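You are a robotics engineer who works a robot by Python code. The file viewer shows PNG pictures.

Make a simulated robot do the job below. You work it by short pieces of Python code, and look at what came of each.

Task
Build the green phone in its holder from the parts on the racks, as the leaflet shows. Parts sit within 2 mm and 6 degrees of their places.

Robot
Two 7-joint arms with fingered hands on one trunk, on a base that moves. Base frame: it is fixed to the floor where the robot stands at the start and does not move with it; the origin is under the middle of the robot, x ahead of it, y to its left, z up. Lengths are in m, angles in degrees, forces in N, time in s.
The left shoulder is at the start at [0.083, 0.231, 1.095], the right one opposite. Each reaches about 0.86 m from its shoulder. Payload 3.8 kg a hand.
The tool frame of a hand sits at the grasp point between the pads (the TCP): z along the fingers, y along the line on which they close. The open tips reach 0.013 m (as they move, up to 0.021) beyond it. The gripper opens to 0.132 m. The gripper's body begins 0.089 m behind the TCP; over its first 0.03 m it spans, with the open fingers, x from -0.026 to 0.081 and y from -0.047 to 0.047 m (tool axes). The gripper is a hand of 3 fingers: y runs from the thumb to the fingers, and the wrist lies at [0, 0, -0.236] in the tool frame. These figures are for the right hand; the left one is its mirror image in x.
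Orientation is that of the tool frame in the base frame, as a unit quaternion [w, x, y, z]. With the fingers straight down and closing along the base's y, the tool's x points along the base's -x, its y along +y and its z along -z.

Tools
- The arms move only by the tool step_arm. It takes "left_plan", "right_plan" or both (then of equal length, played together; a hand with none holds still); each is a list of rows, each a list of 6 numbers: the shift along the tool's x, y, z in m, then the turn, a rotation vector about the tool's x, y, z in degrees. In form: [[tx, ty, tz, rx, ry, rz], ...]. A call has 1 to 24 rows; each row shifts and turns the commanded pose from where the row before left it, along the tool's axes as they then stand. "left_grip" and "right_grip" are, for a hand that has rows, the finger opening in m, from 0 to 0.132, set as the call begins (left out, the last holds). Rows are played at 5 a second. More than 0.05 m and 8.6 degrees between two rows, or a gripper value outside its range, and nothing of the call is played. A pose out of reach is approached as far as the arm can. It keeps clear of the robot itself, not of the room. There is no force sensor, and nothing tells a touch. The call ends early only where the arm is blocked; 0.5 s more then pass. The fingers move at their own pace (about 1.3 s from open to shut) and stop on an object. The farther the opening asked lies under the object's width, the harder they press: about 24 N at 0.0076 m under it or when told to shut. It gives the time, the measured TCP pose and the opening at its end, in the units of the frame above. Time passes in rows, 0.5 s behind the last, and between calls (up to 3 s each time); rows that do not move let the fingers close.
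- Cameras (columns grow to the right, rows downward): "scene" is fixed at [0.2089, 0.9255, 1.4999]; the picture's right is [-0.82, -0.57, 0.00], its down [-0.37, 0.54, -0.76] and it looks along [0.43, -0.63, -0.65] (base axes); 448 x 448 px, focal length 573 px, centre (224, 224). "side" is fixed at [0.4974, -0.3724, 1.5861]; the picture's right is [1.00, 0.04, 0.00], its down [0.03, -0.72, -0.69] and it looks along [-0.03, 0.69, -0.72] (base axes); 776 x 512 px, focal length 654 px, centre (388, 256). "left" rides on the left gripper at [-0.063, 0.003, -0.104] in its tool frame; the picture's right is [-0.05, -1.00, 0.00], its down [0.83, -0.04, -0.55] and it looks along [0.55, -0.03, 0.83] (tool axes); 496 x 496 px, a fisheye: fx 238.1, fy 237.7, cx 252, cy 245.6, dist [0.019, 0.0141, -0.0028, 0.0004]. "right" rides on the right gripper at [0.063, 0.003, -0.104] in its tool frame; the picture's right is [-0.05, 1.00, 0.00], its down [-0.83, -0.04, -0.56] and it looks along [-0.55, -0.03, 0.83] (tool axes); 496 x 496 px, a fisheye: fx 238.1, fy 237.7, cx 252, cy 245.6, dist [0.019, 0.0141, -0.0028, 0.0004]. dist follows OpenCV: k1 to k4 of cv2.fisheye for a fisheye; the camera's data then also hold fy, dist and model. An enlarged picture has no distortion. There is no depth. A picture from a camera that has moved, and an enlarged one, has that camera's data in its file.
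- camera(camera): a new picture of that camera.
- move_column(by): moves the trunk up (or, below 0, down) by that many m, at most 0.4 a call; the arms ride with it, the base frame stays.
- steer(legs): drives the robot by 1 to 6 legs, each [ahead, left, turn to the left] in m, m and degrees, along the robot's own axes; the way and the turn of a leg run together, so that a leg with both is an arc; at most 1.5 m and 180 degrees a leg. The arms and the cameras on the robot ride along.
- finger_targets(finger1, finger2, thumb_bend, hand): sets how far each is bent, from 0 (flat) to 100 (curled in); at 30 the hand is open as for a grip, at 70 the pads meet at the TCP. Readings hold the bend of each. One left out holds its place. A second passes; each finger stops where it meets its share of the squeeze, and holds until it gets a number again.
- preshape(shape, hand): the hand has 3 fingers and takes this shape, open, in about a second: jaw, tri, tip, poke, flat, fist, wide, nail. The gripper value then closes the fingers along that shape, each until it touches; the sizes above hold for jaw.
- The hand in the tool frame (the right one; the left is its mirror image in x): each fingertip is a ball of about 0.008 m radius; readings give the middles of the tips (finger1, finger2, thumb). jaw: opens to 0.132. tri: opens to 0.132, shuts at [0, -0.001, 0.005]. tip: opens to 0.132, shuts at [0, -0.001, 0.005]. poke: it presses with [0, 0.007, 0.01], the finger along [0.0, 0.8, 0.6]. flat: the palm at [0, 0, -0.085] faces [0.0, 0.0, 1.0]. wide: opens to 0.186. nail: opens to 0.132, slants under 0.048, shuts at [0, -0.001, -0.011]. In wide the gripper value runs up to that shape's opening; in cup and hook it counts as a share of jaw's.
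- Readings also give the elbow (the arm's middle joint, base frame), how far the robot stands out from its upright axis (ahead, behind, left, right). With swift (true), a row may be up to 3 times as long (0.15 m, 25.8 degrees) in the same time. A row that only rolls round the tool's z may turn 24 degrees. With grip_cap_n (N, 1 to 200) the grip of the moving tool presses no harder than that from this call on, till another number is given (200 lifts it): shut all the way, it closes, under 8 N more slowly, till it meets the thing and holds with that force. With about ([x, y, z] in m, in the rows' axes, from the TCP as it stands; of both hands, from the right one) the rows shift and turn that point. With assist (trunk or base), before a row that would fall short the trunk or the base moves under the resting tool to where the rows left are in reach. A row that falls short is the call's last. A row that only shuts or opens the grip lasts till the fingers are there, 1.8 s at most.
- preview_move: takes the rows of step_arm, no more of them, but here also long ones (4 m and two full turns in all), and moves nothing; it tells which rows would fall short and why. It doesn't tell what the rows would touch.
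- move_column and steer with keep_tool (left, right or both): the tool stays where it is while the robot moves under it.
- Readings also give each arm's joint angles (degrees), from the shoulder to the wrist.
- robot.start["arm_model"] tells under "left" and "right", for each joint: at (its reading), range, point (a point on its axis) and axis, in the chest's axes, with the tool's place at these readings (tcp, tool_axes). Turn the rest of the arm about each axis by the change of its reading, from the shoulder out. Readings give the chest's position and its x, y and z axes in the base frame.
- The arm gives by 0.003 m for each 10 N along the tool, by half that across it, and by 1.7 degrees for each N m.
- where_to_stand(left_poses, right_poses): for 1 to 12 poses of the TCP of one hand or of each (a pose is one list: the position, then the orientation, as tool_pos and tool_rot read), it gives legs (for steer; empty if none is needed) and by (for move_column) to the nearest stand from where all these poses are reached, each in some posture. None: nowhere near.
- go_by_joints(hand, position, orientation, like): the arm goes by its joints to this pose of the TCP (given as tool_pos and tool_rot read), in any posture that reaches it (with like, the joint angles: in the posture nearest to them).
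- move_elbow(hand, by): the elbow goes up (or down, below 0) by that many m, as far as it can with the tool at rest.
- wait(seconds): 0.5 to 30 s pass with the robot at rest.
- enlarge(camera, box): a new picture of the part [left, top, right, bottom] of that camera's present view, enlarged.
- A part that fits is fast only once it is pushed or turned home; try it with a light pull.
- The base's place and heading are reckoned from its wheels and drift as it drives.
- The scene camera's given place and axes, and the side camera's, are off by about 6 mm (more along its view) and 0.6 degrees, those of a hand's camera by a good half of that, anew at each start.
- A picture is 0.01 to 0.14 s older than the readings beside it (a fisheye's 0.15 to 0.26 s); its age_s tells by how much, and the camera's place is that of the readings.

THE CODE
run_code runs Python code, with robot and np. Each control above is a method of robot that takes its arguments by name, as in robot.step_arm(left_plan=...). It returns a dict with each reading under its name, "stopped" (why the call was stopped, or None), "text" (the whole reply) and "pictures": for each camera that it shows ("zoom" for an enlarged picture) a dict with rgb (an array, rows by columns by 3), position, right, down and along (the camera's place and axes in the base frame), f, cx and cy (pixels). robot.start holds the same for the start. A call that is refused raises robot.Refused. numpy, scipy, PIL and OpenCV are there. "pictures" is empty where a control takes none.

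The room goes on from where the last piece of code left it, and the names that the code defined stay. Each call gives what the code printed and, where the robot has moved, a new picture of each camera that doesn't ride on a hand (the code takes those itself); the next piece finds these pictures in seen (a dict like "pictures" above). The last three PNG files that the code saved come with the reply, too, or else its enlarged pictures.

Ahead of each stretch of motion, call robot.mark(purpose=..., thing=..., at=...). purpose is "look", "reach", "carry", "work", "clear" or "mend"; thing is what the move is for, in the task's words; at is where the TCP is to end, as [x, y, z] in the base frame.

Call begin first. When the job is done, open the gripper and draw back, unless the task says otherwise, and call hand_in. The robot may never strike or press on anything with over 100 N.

Request:
begin()

```text
The code runs in /workdir/runs/start0.
t: 0.0
left_tool_pos: [0.4699, 0.4039, 1.1409]
left_tool_rot: [0.0, 0.0, 1.0, 0.0]
left_width: 0.1318
left_shape: jaw
left_bend: [30.0, 30.0, 30.0]
left_fingertips: [[-0.0119, 0.0745, 0.0044], [0.0119, 0.0732, 0.005], [-0.0003, -0.0745, 0.0034]]
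left_joint angles: [155.1, 90.6, -98.6, 81.0, -66.7, 115.2, -65.9]
left_elbow: [0.2178, 0.4862, 1.241]
right_tool_pos: [0.366, -0.063, 1.0576]
right_tool_rot: [0.0, 0.001, 1.0, 0.0]
right_width: 0.1319
right_shape: jaw
right_bend: [30.0, 30.0, 30.0]
right_fingertips: [[0.0118, 0.0743, 0.0056], [-0.0128, 0.0738, 0.0053], [0.0001, -0.0752, 0.0035]]
right_joint angles: [124.6, 51.8, -50.8, 114.1, 116.7, -110.2, 8.2]
right_elbow: [0.3787, -0.3394, 1.1792]
trunk travel left (down, up): [-0.375, 0.107]
robot x, y, heading: [-0.003, 0.0008, 0.0]
stands out: [0.558, 0.28, 0.557, 0.408]
chest position: [0.0405, -0.0009, 1.0749]
chest axes: [[0.8929, 0.0, -0.4503], [0.0, 1.0, 0.0], [0.4503, 0.0, 0.8929]]
at 0 s; pictures: scene, side
```

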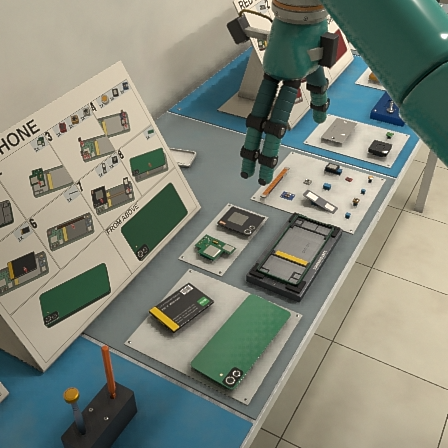

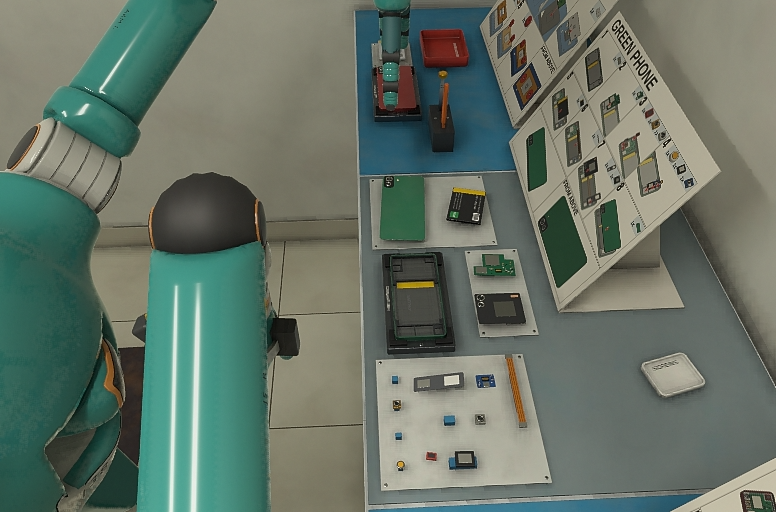

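```python
import numpy as np, cv2
from PIL import Image
print(robot.start.keys())
for k,v in robot.start['pictures'].items():
    print(k,{a:(b if a!='rgb' else b.shape) for a,b in v.items()})
print(robot.start['arm_model'])
def save(rgb,name): Image.fromarray(rgb).save(name)
def zoom(cam,box,name):
    r=robot.enlarge(camera=cam,box=box); p=r['pictures']['zoom']; save(p['rgb'],name); return p
z1=zoom('scene',[0,50,210,380],'a.png')
z2=zoom('side',[500,0,730,320],'b.png')
z3=zoom('side',[365,345,565,500],'c.png')
print({a:(b if a!='rgb' else b.shape) for a,b in z1.items()})
```

```text
dict_keys(['stopped', 'text', 't', 'left_tool_pos', 'left_tool_rot', 'left_width', 'left_shape', 'left_bend', 'left_fingertips', 'left_joint angles', 'left_elbow', 'right_tool_pos', 'right_tool_rot', 'right_width', 'right_shape', 'right_bend', 'right_fingertips', 'right_joint angles', 'right_elbow', 'trunk travel left (down, up)', 'robot x, y, heading', 'stands out', 'chest position', 'chest axes', 'pictures', 'arm_model'])
scene {'position': array([0.2089, 0.9255, 1.4999]), 'right': array([-0.825 , -0.5652,  0.    ]), 'down': array([-0.3685,  0.5379, -0.7582]), 'along': array([ 0.4285, -0.6255, -0.6521]), 'f': 573.3, 'cx': 224.0, 'cy': 224.0, 'age_s': 0.12, 'rgb': (448, 448, 3)}
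right {'position': array([ 0.3035, -0.0614,  1.1606]), 'right': array([5.340e-02, 9.986e-01, 6.000e-04]), 'down': array([ 0.8312, -0.0447,  0.5541]), 'along': array([ 0.5534, -0.0291, -0.8325]), 'f': 238.1, 'cx': 252.0, 'cy': 245.6, 'fy': 237.7, 'dist': array([ 0.019 ,  0.0141, -0.0028,  0.0004]), 'model': 'fisheye', 'age_s': 0.196, 'rgb': (496, 496, 3)}
left {'position': array([0.5326, 0.4083, 1.2454]), 'right': array([ 5.200e-02, -9.987e-01,  8.000e-04]), 'down': array([-0.8302, -0.0428,  0.5559]), 'along': array([-0.555 , -0.0295, -0.8312]), 'f': 238.1, 'cx': 252.0, 'cy': 245.6, 'fy': 237.7, 'dist': array([ 0.019 ,  0.0141, -0.0028,  0.0004]), 'model': 'fisheye', 'age_s': 0.204, 'rgb': (496, 496, 3)}
side {'position': array([ 0.4974, -0.3724,  1.5861]), 'right': array([0.9993, 0.0367, 0.    ]), 'down': array([ 0.0266, -0.7223, -0.6911]), 'along': array([-0.0254,  0.6906, -0.7228]), 'f': 654.2, 'cx': 388.0, 'cy': 256.0, 'age_s': 0.115, 'rgb': (512, 776, 3)}
{'left': {'at': [155.13, 90.61, -98.6, 81.02, -66.71, 115.16, -65.94], 'range': [[-66.0, 170.0], [-23.0, 147.0], [-147.0, 147.0], [2.0, 144.0], [-164.0, 164.0], [-115.0, 115.0], [-172.0, 172.0]], 'point': [[0.02, 0.1739, 0.0], [0.0286, 0.2314, 0.0372], [0.0402, 0.3126, 0.0885], [0.0831, 0.487, 0.2283], [0.1362, 0.4788, 0.3123], [0.2468, 0.4044, 0.4645], [0.2716, 0.4044, 0.4154]], 'axis': [[0.0, -0.9553, -0.2955], [-0.9072, -0.1243, 0.4018], [-0.12, -0.8391, -0.5305], [0.8367, 0.2021, -0.509], [-0.5465, 0.3678, -0.7523], [0.3631, 0.9136, 0.1829], [-0.4507, 0.0004, 0.8927]], 'slides': [False, False, False, False, False, False, False], 'tcp': [0.3533, 0.4043, 0.2535], 'tool_axes': [[-0.8927, -0.0013, -0.4507], [-0.0009, 1.0, -0.0009], [0.4507, -0.0004, -0.8927]]}, 'right': {'at': [124.58, 51.8, -50.75, 114.13, 116.65,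 -110.18, 8.22], 'range': [[-66.0, 170.0], [-23.0, 147.0], [-147.0, 147.0], [2.0, 144.0], [-164.0, 164.0], [-115.0, 115.0], [-172.0, 172.0]], 'point': [[0.02, -0.1739, 0.0], [0.0368, -0.2335, 0.0305], [0.1023, -0.2726, 0.0899], [0.2554, -0.3392, 0.2447], [0.2476, -0.2515, 0.2916], [0.1921, -0.0635, 0.342], [0.2169, -0.0635, 0.2929]], 'axis': [[0.0, -0.9553, 0.2955], [0.5675, -0.2433, -0.7866], [0.6776, -0.4046, 0.6141], [-0.7354, -0.3693, 0.5682], [-0.2742, 0.9289, 0.2489], [0.8837, 0.1413, 0.4462], [0.4506, 0.0008, -0.8927]], 'slides': [False, False, False, False, False, False, False], 'tcp': [0.2986, -0.0633, 0.131], 'tool_axes': [[-0.8927, 0.0016, -0.4506], [0.001, 1.0, 0.0014], [0.4506, 0.0008, -0.8927]]}}
{'position': array([0.2089, 0.9255, 1.4999]), 'right': array([-0.825 , -0.5652,  0.    ]), 'down': array([-0.3685,  0.5379, -0.7582]), 'along': array([ 0.4285, -0.6255, -0.6521]), 'f': 778.3, 'cx': 304.1, 'cy': 236.2, 'age_s': 0.12, 'rgb': (448, 448, 3)}
at 0 s; pictures: a.png, b.png, c.png
```

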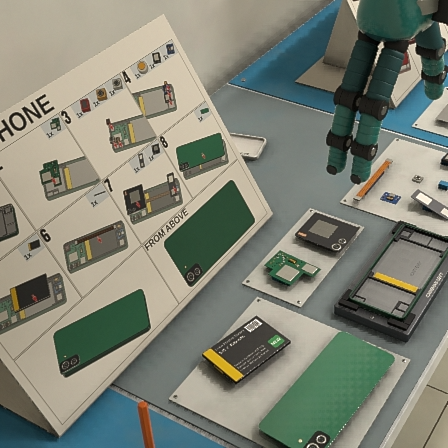

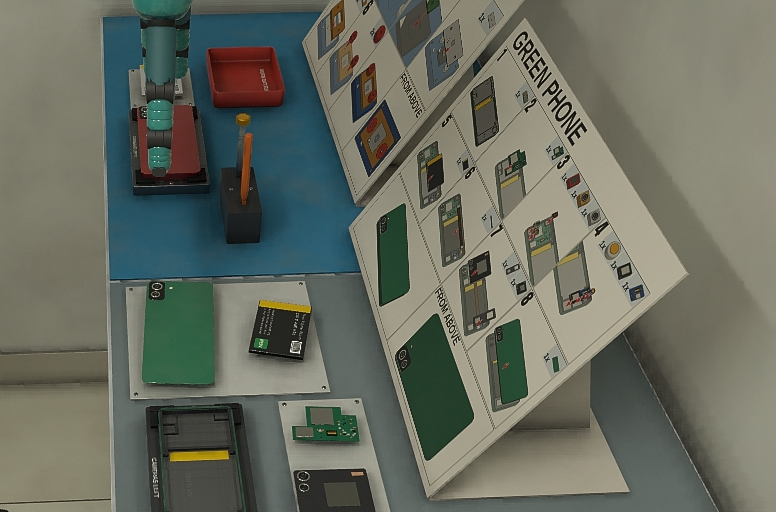

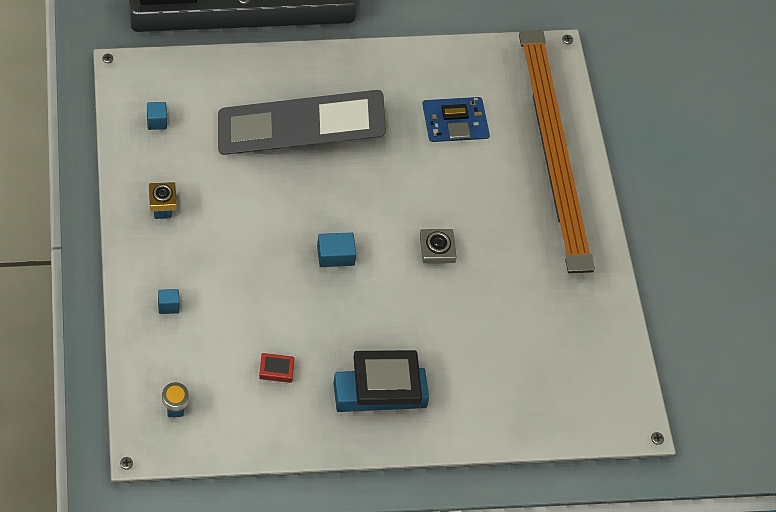

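```python
def proj(p,X):
    X=np.atleast_2d(np.asarray(X,float)); d=X-p['position']
    x=d@p['right'];y=d@p['down'];z=d@p['along']
    if p.get('model')=='fisheye':
        r=np.hypot(x,y); th=np.arctan2(r,z); k=p['dist']
        td=th*(1+k[0]*th**2+k[1]*th**4+k[2]*th**6+k[3]*th**8)
        s=td/np.maximum(r,1e-12)
        return np.stack([p['cx']+p['f']*x*s,p['cy']+p['fy']*y*s],-1)
    return np.stack([p['cx']+p['f']*x/z,p['cy']+p.get('fy',p['f'])*y/z],-1)
def ray(p,uv):
    u,v=uv
    x=(u-p['cx'])/p['f'];y=(v-p['cy'])/p.get('fy',p['f'])
    if p.get('model')=='fisheye':
        td=np.hypot(x,y);k=p['dist'];th=td
        for i in range(20): th=td/(1+k[0]*th**2+k[1]*th**4+k[2]*th**6+k[3]*th**8)
        s=np.tan(th)/max(td,1e-12);x*=s;y*=s
    d=p['right']*x+p['down']*y+p['along'];return d/np.linalg.norm(d)
def onz(p,uv,z):
    d=ray(p,uv);return p['position']+d*(z-p['position'][2])/d[2]
def tri(obs):
    A=np.zeros((3,3));b=np.zeros(3)
    for p,uv in obs:
        d=ray(p,uv);M=np.eye(3)-np.outer(d,d);A+=M;b+=M@p['position']
    X=np.linalg.solve(A,b)
    return X,[np.round(proj(p,X)[0]-uv,1) for p,uv in obs]
np.set_printoptions(precision=4,suppress=True,linewidth=150)
S=robot.start['pictures']['scene'];D=robot.start['pictures']['side']
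print('leaflet corners')
print(tri([(S,(122,61)),(D,(720,171))]))
print(tri([(S,(200,208)),(D,(559,311))]))
print(tri([(S,(44,372)),(D,(510,141))]))
print('rack corners')
print(tri([(S,(125,343)),(D,(483,176))]))
print(tri([(S,(190,268)),(D,(497,246))]))
print(tri([(S,(303,316)),(D,(371,248))]))
print(tri([(S,(255,419)),(D,(370,178))]))
zs={}
zs['a']=zoom('scene',[20,70,180,230],'a.png')
zs['b']=zoom('scene',[0,150,130,280],'b.png')
zs['c']=zoom('side',[590,70,720,210],'c.png')
```

```text
leaflet corners
(array([0.8748, 0.266 , 1.0784]), [array([-2.1, -2.3]), array([-3.7,  2.9])])
(array([0.7276, 0.2557, 0.8158]), [array([-2. , -1.3]), array([-2.9,  1.3])])
(array([0.6921, 0.6767, 0.8174]), [array([-3.1, -2. ]), array([-2.4,  1.4])])
rack corners
(array([0.6336, 0.5727, 0.8139]), [array([-2.8, -1.7]), array([-2.5,  1.2])])
(array([0.6467, 0.3931, 0.8136]), [array([-1.7, -1. ]), array([-1.9,  0.9])])
(array([0.4385, 0.38  , 0.8154]), [array([-2. , -0.8]), array([-2. ,  0.5])])
(array([0.4179, 0.5666, 0.8069]), [array([-8.2, -3.8]), array([-6.3,  1.6])])
at 0 s; pictures: a.png, b.png, c.png
```

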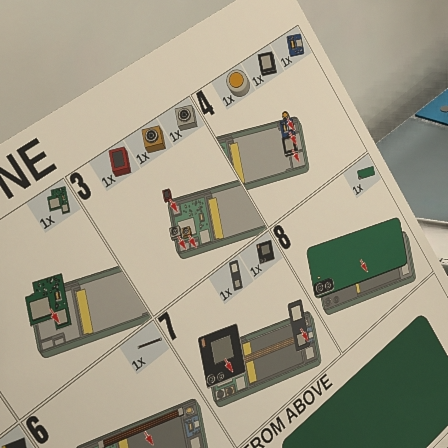

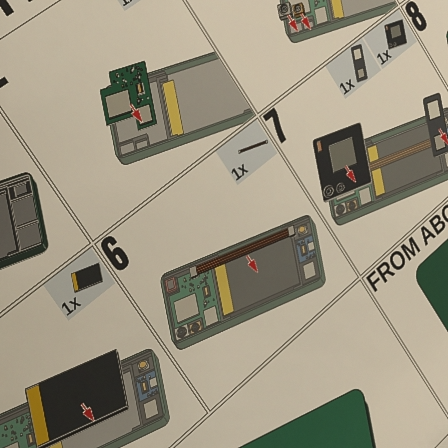

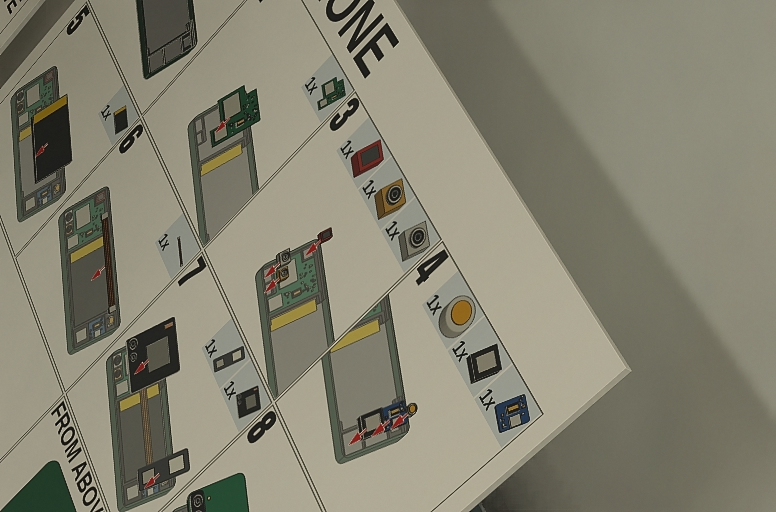

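```python
def mosaic(cam,box,k=6):
    P=robot.camera(camera=cam)['pictures'][cam]
    H,W=P['rgb'].shape[:2]; w=W/k;h=H/k
    l,t,r,b=box
    out=np.zeros((int((b-t)*k),int((r-l)*k),3),np.uint8)
    Q=dict(P);Q['f']=P['f']*k;Q['cx']=(P['cx']-l)*k;Q['cy']=(P['cy']-t)*k
    ys=np.arange(t,b,h*0.9);xs=np.arange(l,r,w*0.9)
    for y in ys:
        for x in xs:
            x0=min(x,W-w);y0=min(y,H-h)
            z=robot.enlarge(camera=cam,box=[float(x0),float(y0),float(x0+w),float(y0+h)])['pictures']['zoom']
            s=Q['f']/z['f']
            # pixel centre convention: continuous coords = index+0.5
            M=np.array([[s,0,Q['cx']-s*z['cx']+0.5*s-0.5],[0,s,Q['cy']-s*z['cy']+0.5*s-0.5]])
            im=cv2.warpAffine(z['rgb'],M,out.shape[1::-1],flags=cv2.INTER_LINEAR)
            m=cv2.warpAffine(np.full(z['rgb'].shape[:2],255,np.uint8),M,out.shape[1::-1])==255
            out[m]=im[m]
    Q['rgb']=out;return Q
def rect(p,O,U,V,w,h,res):
    nx=int(round(w/res));ny=int(round(h/res))
    a,b=np.meshgrid((np.arange(nx)+.5)*res,(np.arange(ny)+.5)*res)
    X=np.asarray(O)+a.reshape(-1,1)*np.asarray(U)+b.reshape(-1,1)*np.asarray(V)
    uv=(proj(p,X)-0.5).astype(np.float32).reshape(ny,nx,2)
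    return cv2.remap(p['rgb'],uv[...,0],uv[...,1],cv2.INTER_CUBIC)
MS=mosaic('scene',[0,50,448,448]);MD=mosaic('side',[350,0,730,512])
A=np.array([0.8748,0.266,1.0784]);B=np.array([0.7276,0.2557,0.8158]);C=np.array([0.6921,0.6767,0.8174])
U=(B-C)/np.linalg.norm(B-C);V=(B-A)/np.linalg.norm(B-A);O=A+C-B
print(U@V,np.linalg.norm(B-C),np.linalg.norm(B-A))
save(rect(MS,O-0.01*U,U,V,0.44,0.31,0.0003),'a.png');save(rect(MD,O-0.01*U,U,V,0.44,0.31,0.0003),'b.png')
```

```text
-0.0036863521911874417 0.4224971124161679 0.3012186747198786
at 0 s; pictures: a.png, b.png
```

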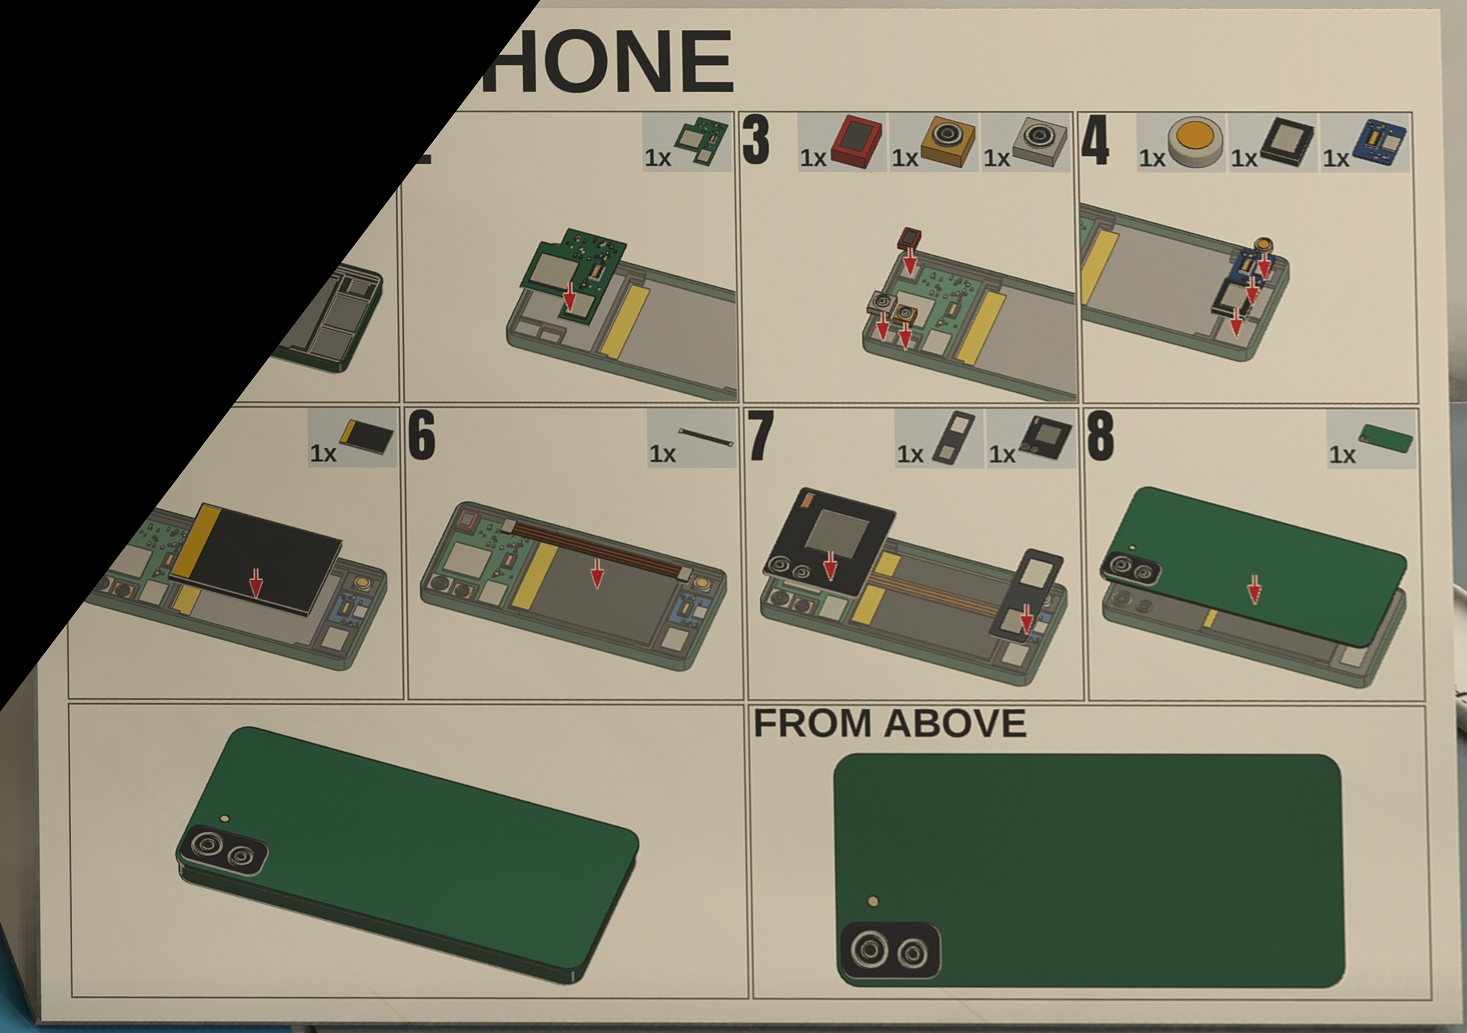

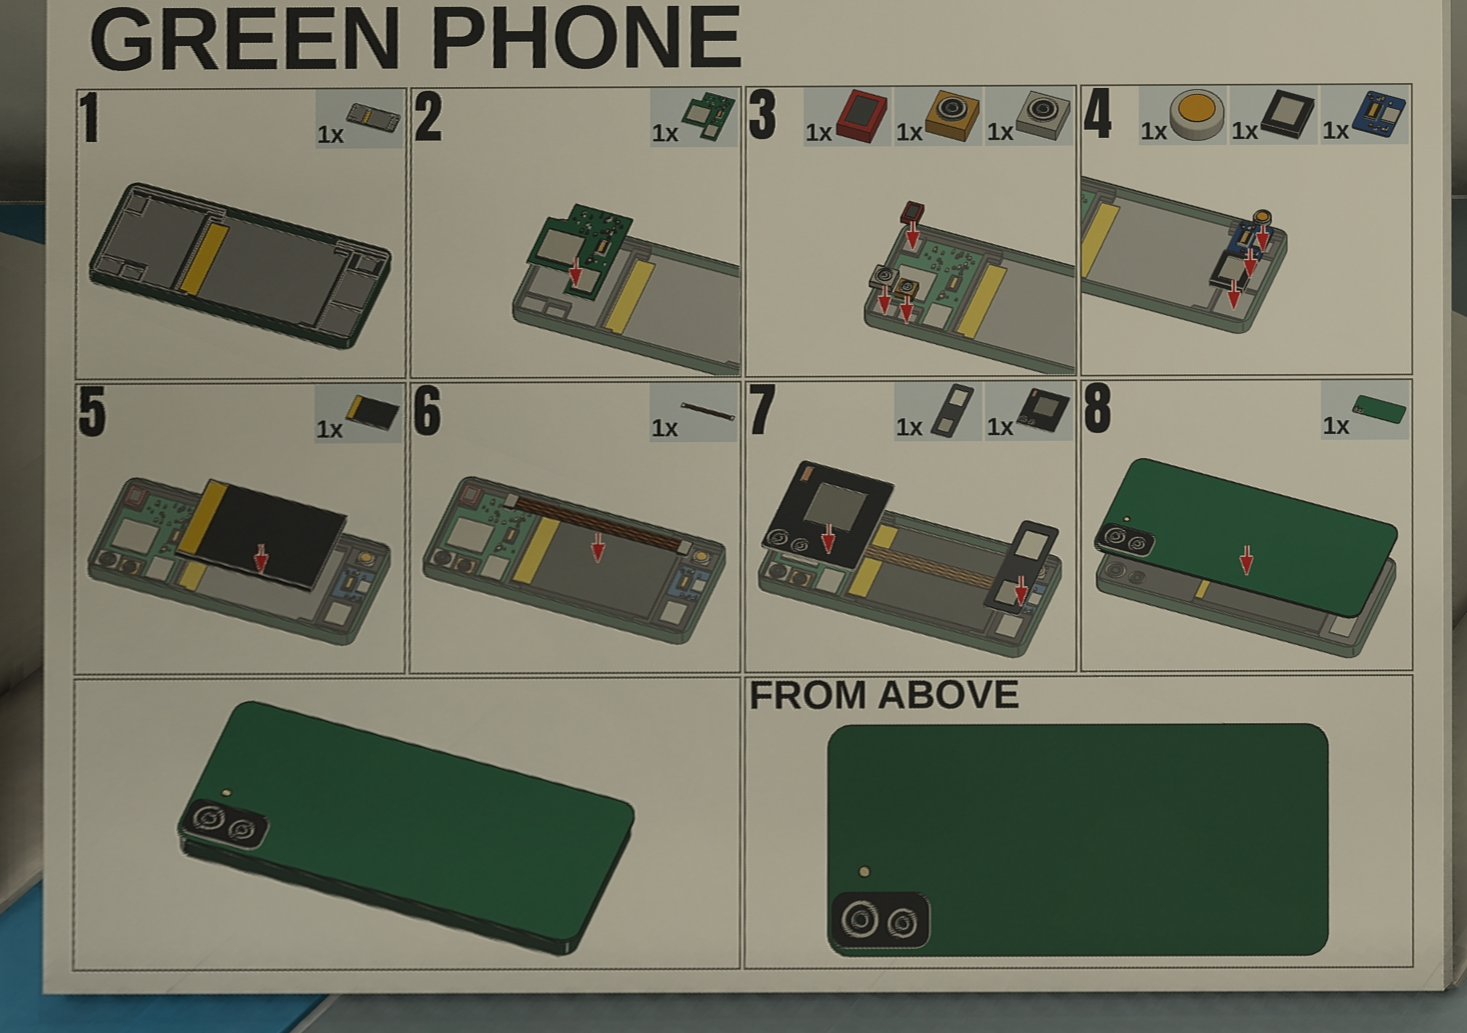

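```python
save(rect(MS,O+0.11*U+0.03*V,U,V,0.31,0.09,0.00017),'a.png')
save(rect(MS,O+0.11*U+0.12*V,U,V,0.31,0.09,0.00017),'b.png')
save(rect(MD,O+0.01*U+0.02*V,U,V,0.21,0.19,0.00015),'c.png')
```

```text
at 0 s; pictures: a.png, b.png, c.png
```

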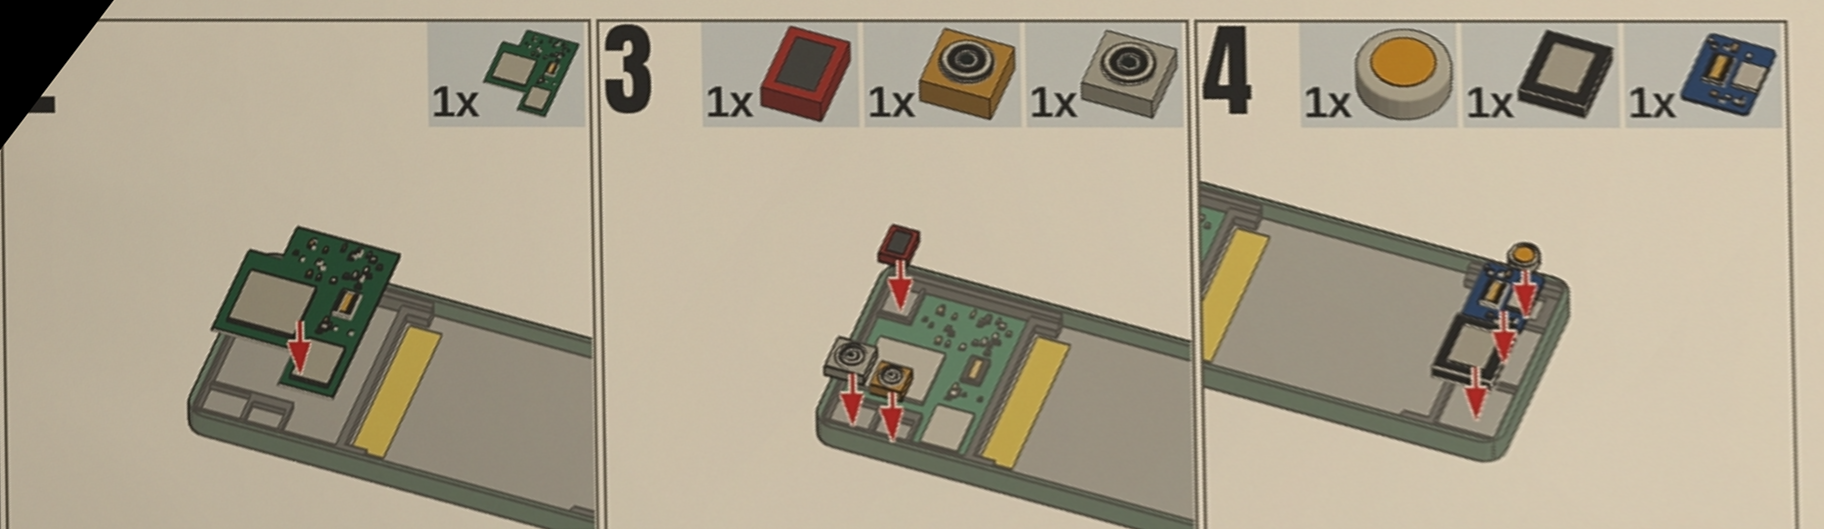

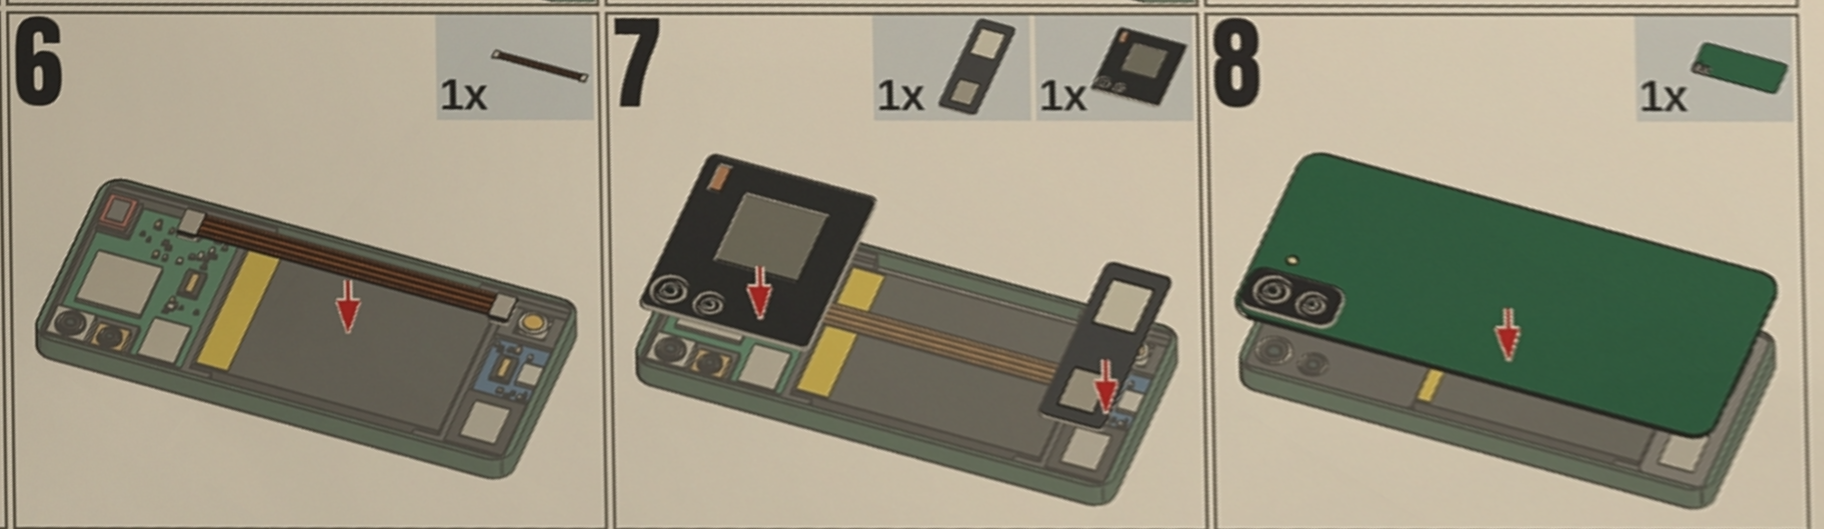

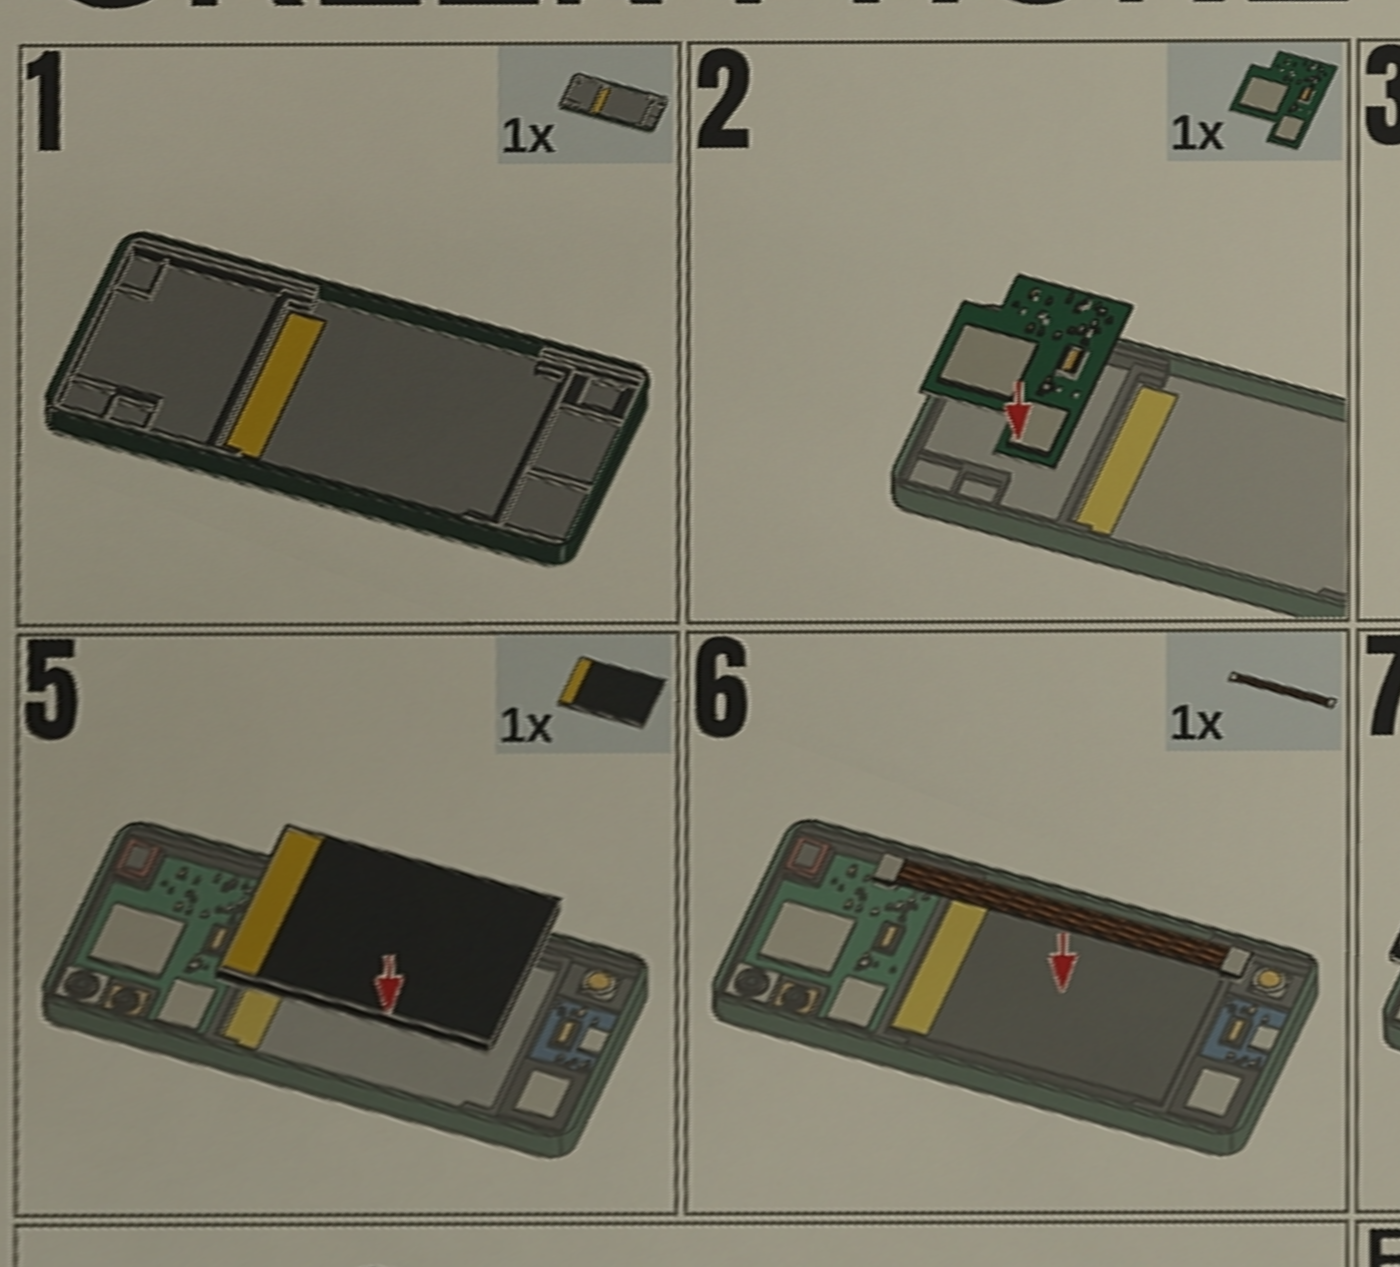

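```python
def crop(p,box,k=1):
    l,t,r,b=box;Q=dict(p);im=p['rgb'][t:b,l:r]
    if k!=1: im=cv2.resize(im,None,fx=k,fy=k,interpolation=cv2.INTER_CUBIC)
    Q['rgb']=im;Q['f']=p['f']*k;Q['cx']=(p['cx']-l)*k;Q['cy']=(p['cy']-t)*k
    if 'fy' in p:Q['fy']=p['fy']*k
    return Q
c1=crop(MD,[60,1000,1200,2200]);save(c1['rgb'],'a.png')
c2=crop(MS,[1000,550,2400,1600]);save(c2['rgb'],'b.png')
c3=crop(MS,[700,1000,2100,2300]);save(c3['rgb'],'c.png')
```

```text
at 0 s; pictures: a.png, b.png, c.png
```

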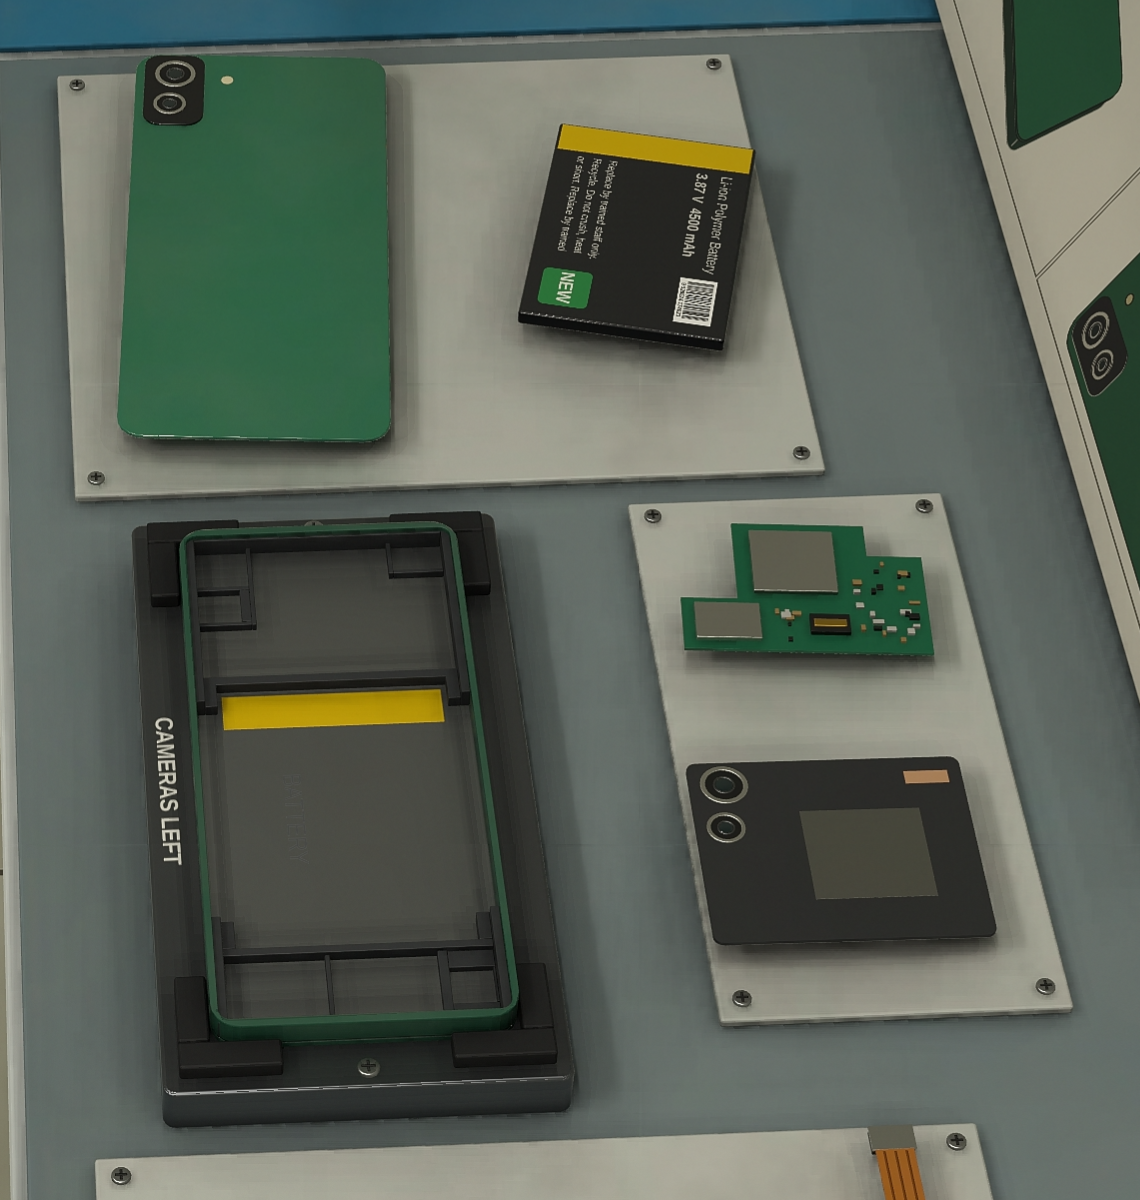

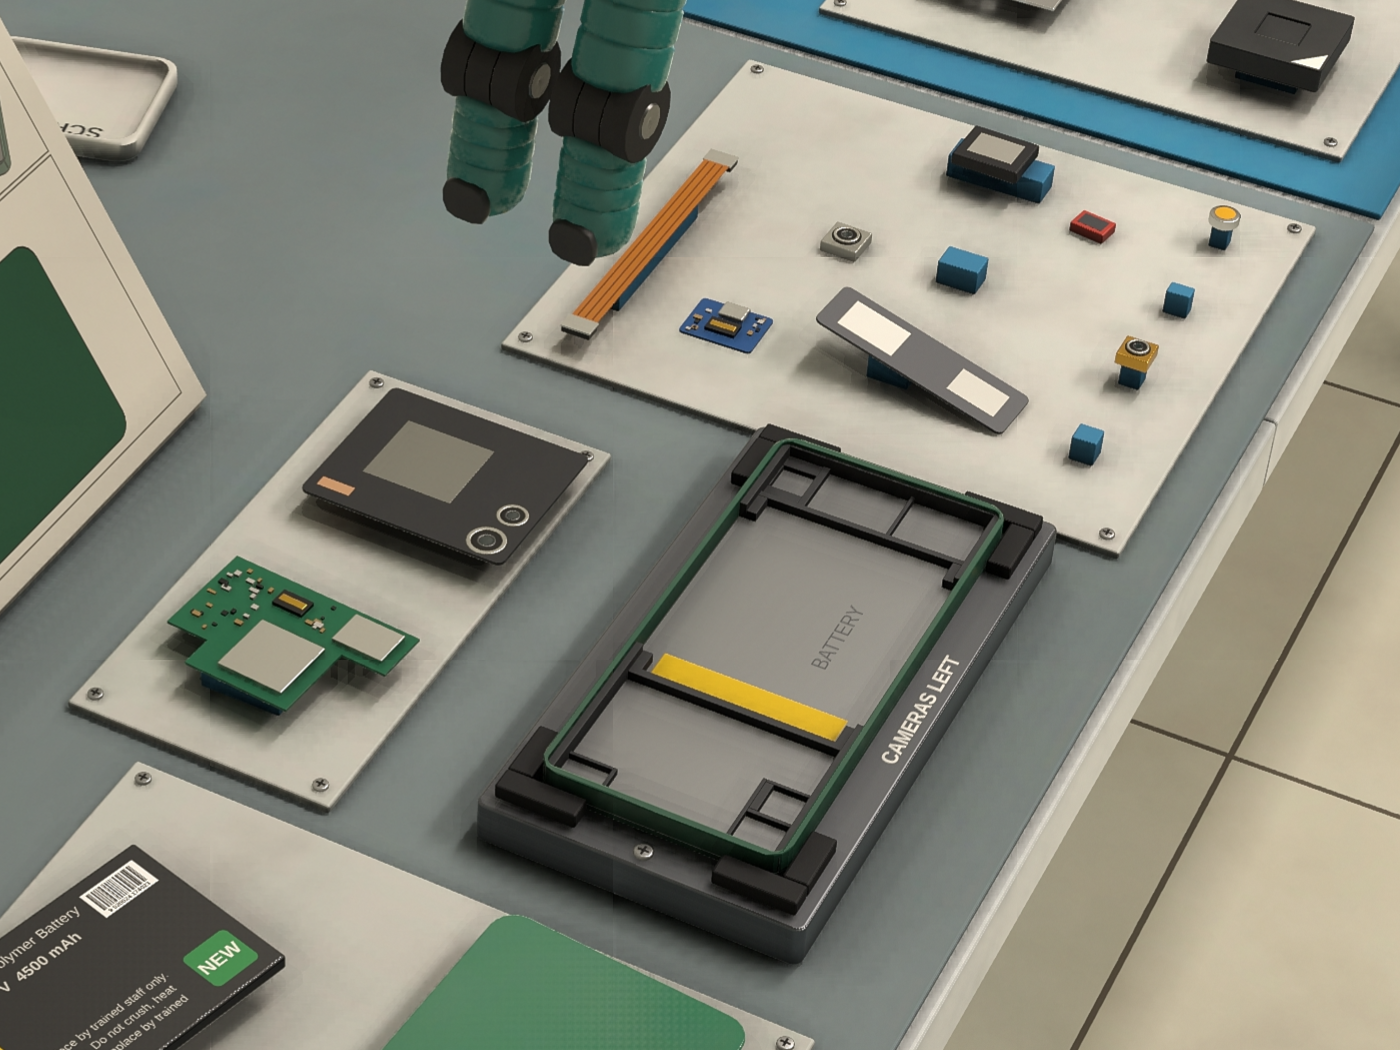

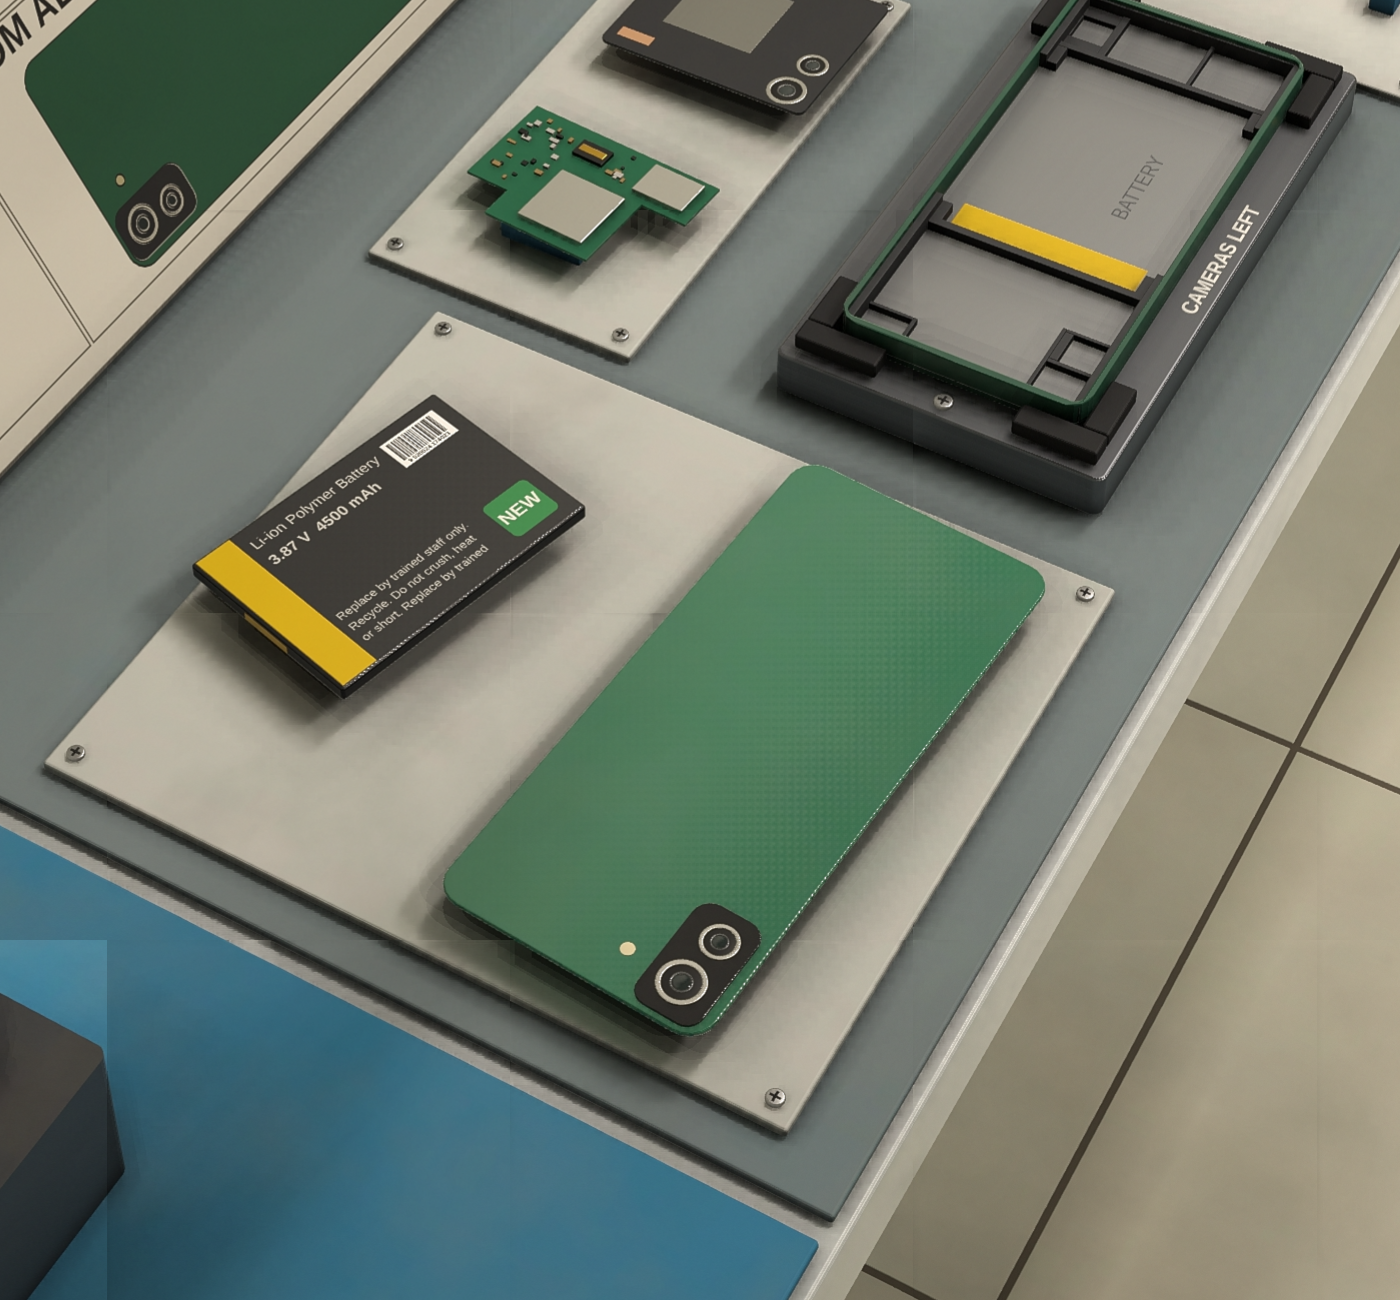

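```python
L0=robot.camera(camera='left')['pictures']['left'];R0=robot.camera(camera='right')['pictures']['right']
save(np.hstack([cv2.resize(L0['rgb'],None,fx=1.6,fy=1.6),cv2.resize(R0['rgb'],None,fx=1.6,fy=1.6)]),'a.png')
c4=crop(MD,[60,2050,1300,3000]);save(c4['rgb'],'b.png')
z=zoom('left',[150,150,350,350],'c.png');print({a:(b if a!='rgb' else b.shape) for a,b in z.items()})
```

```text
{'position': array([0.5326, 0.4083, 1.2454]), 'right': array([ 0.052 , -0.9987,  0.0008]), 'down': array([-0.8302, -0.0428,  0.5559]), 'along': array([-0.555 , -0.0295, -0.8312]), 'f': 521.7, 'cx': 253.5, 'cy': 235.5, 'age_s': 0.204, 'rgb': (496, 496, 3)}
at 0 s; pictures: a.png, b.png, c.png
```

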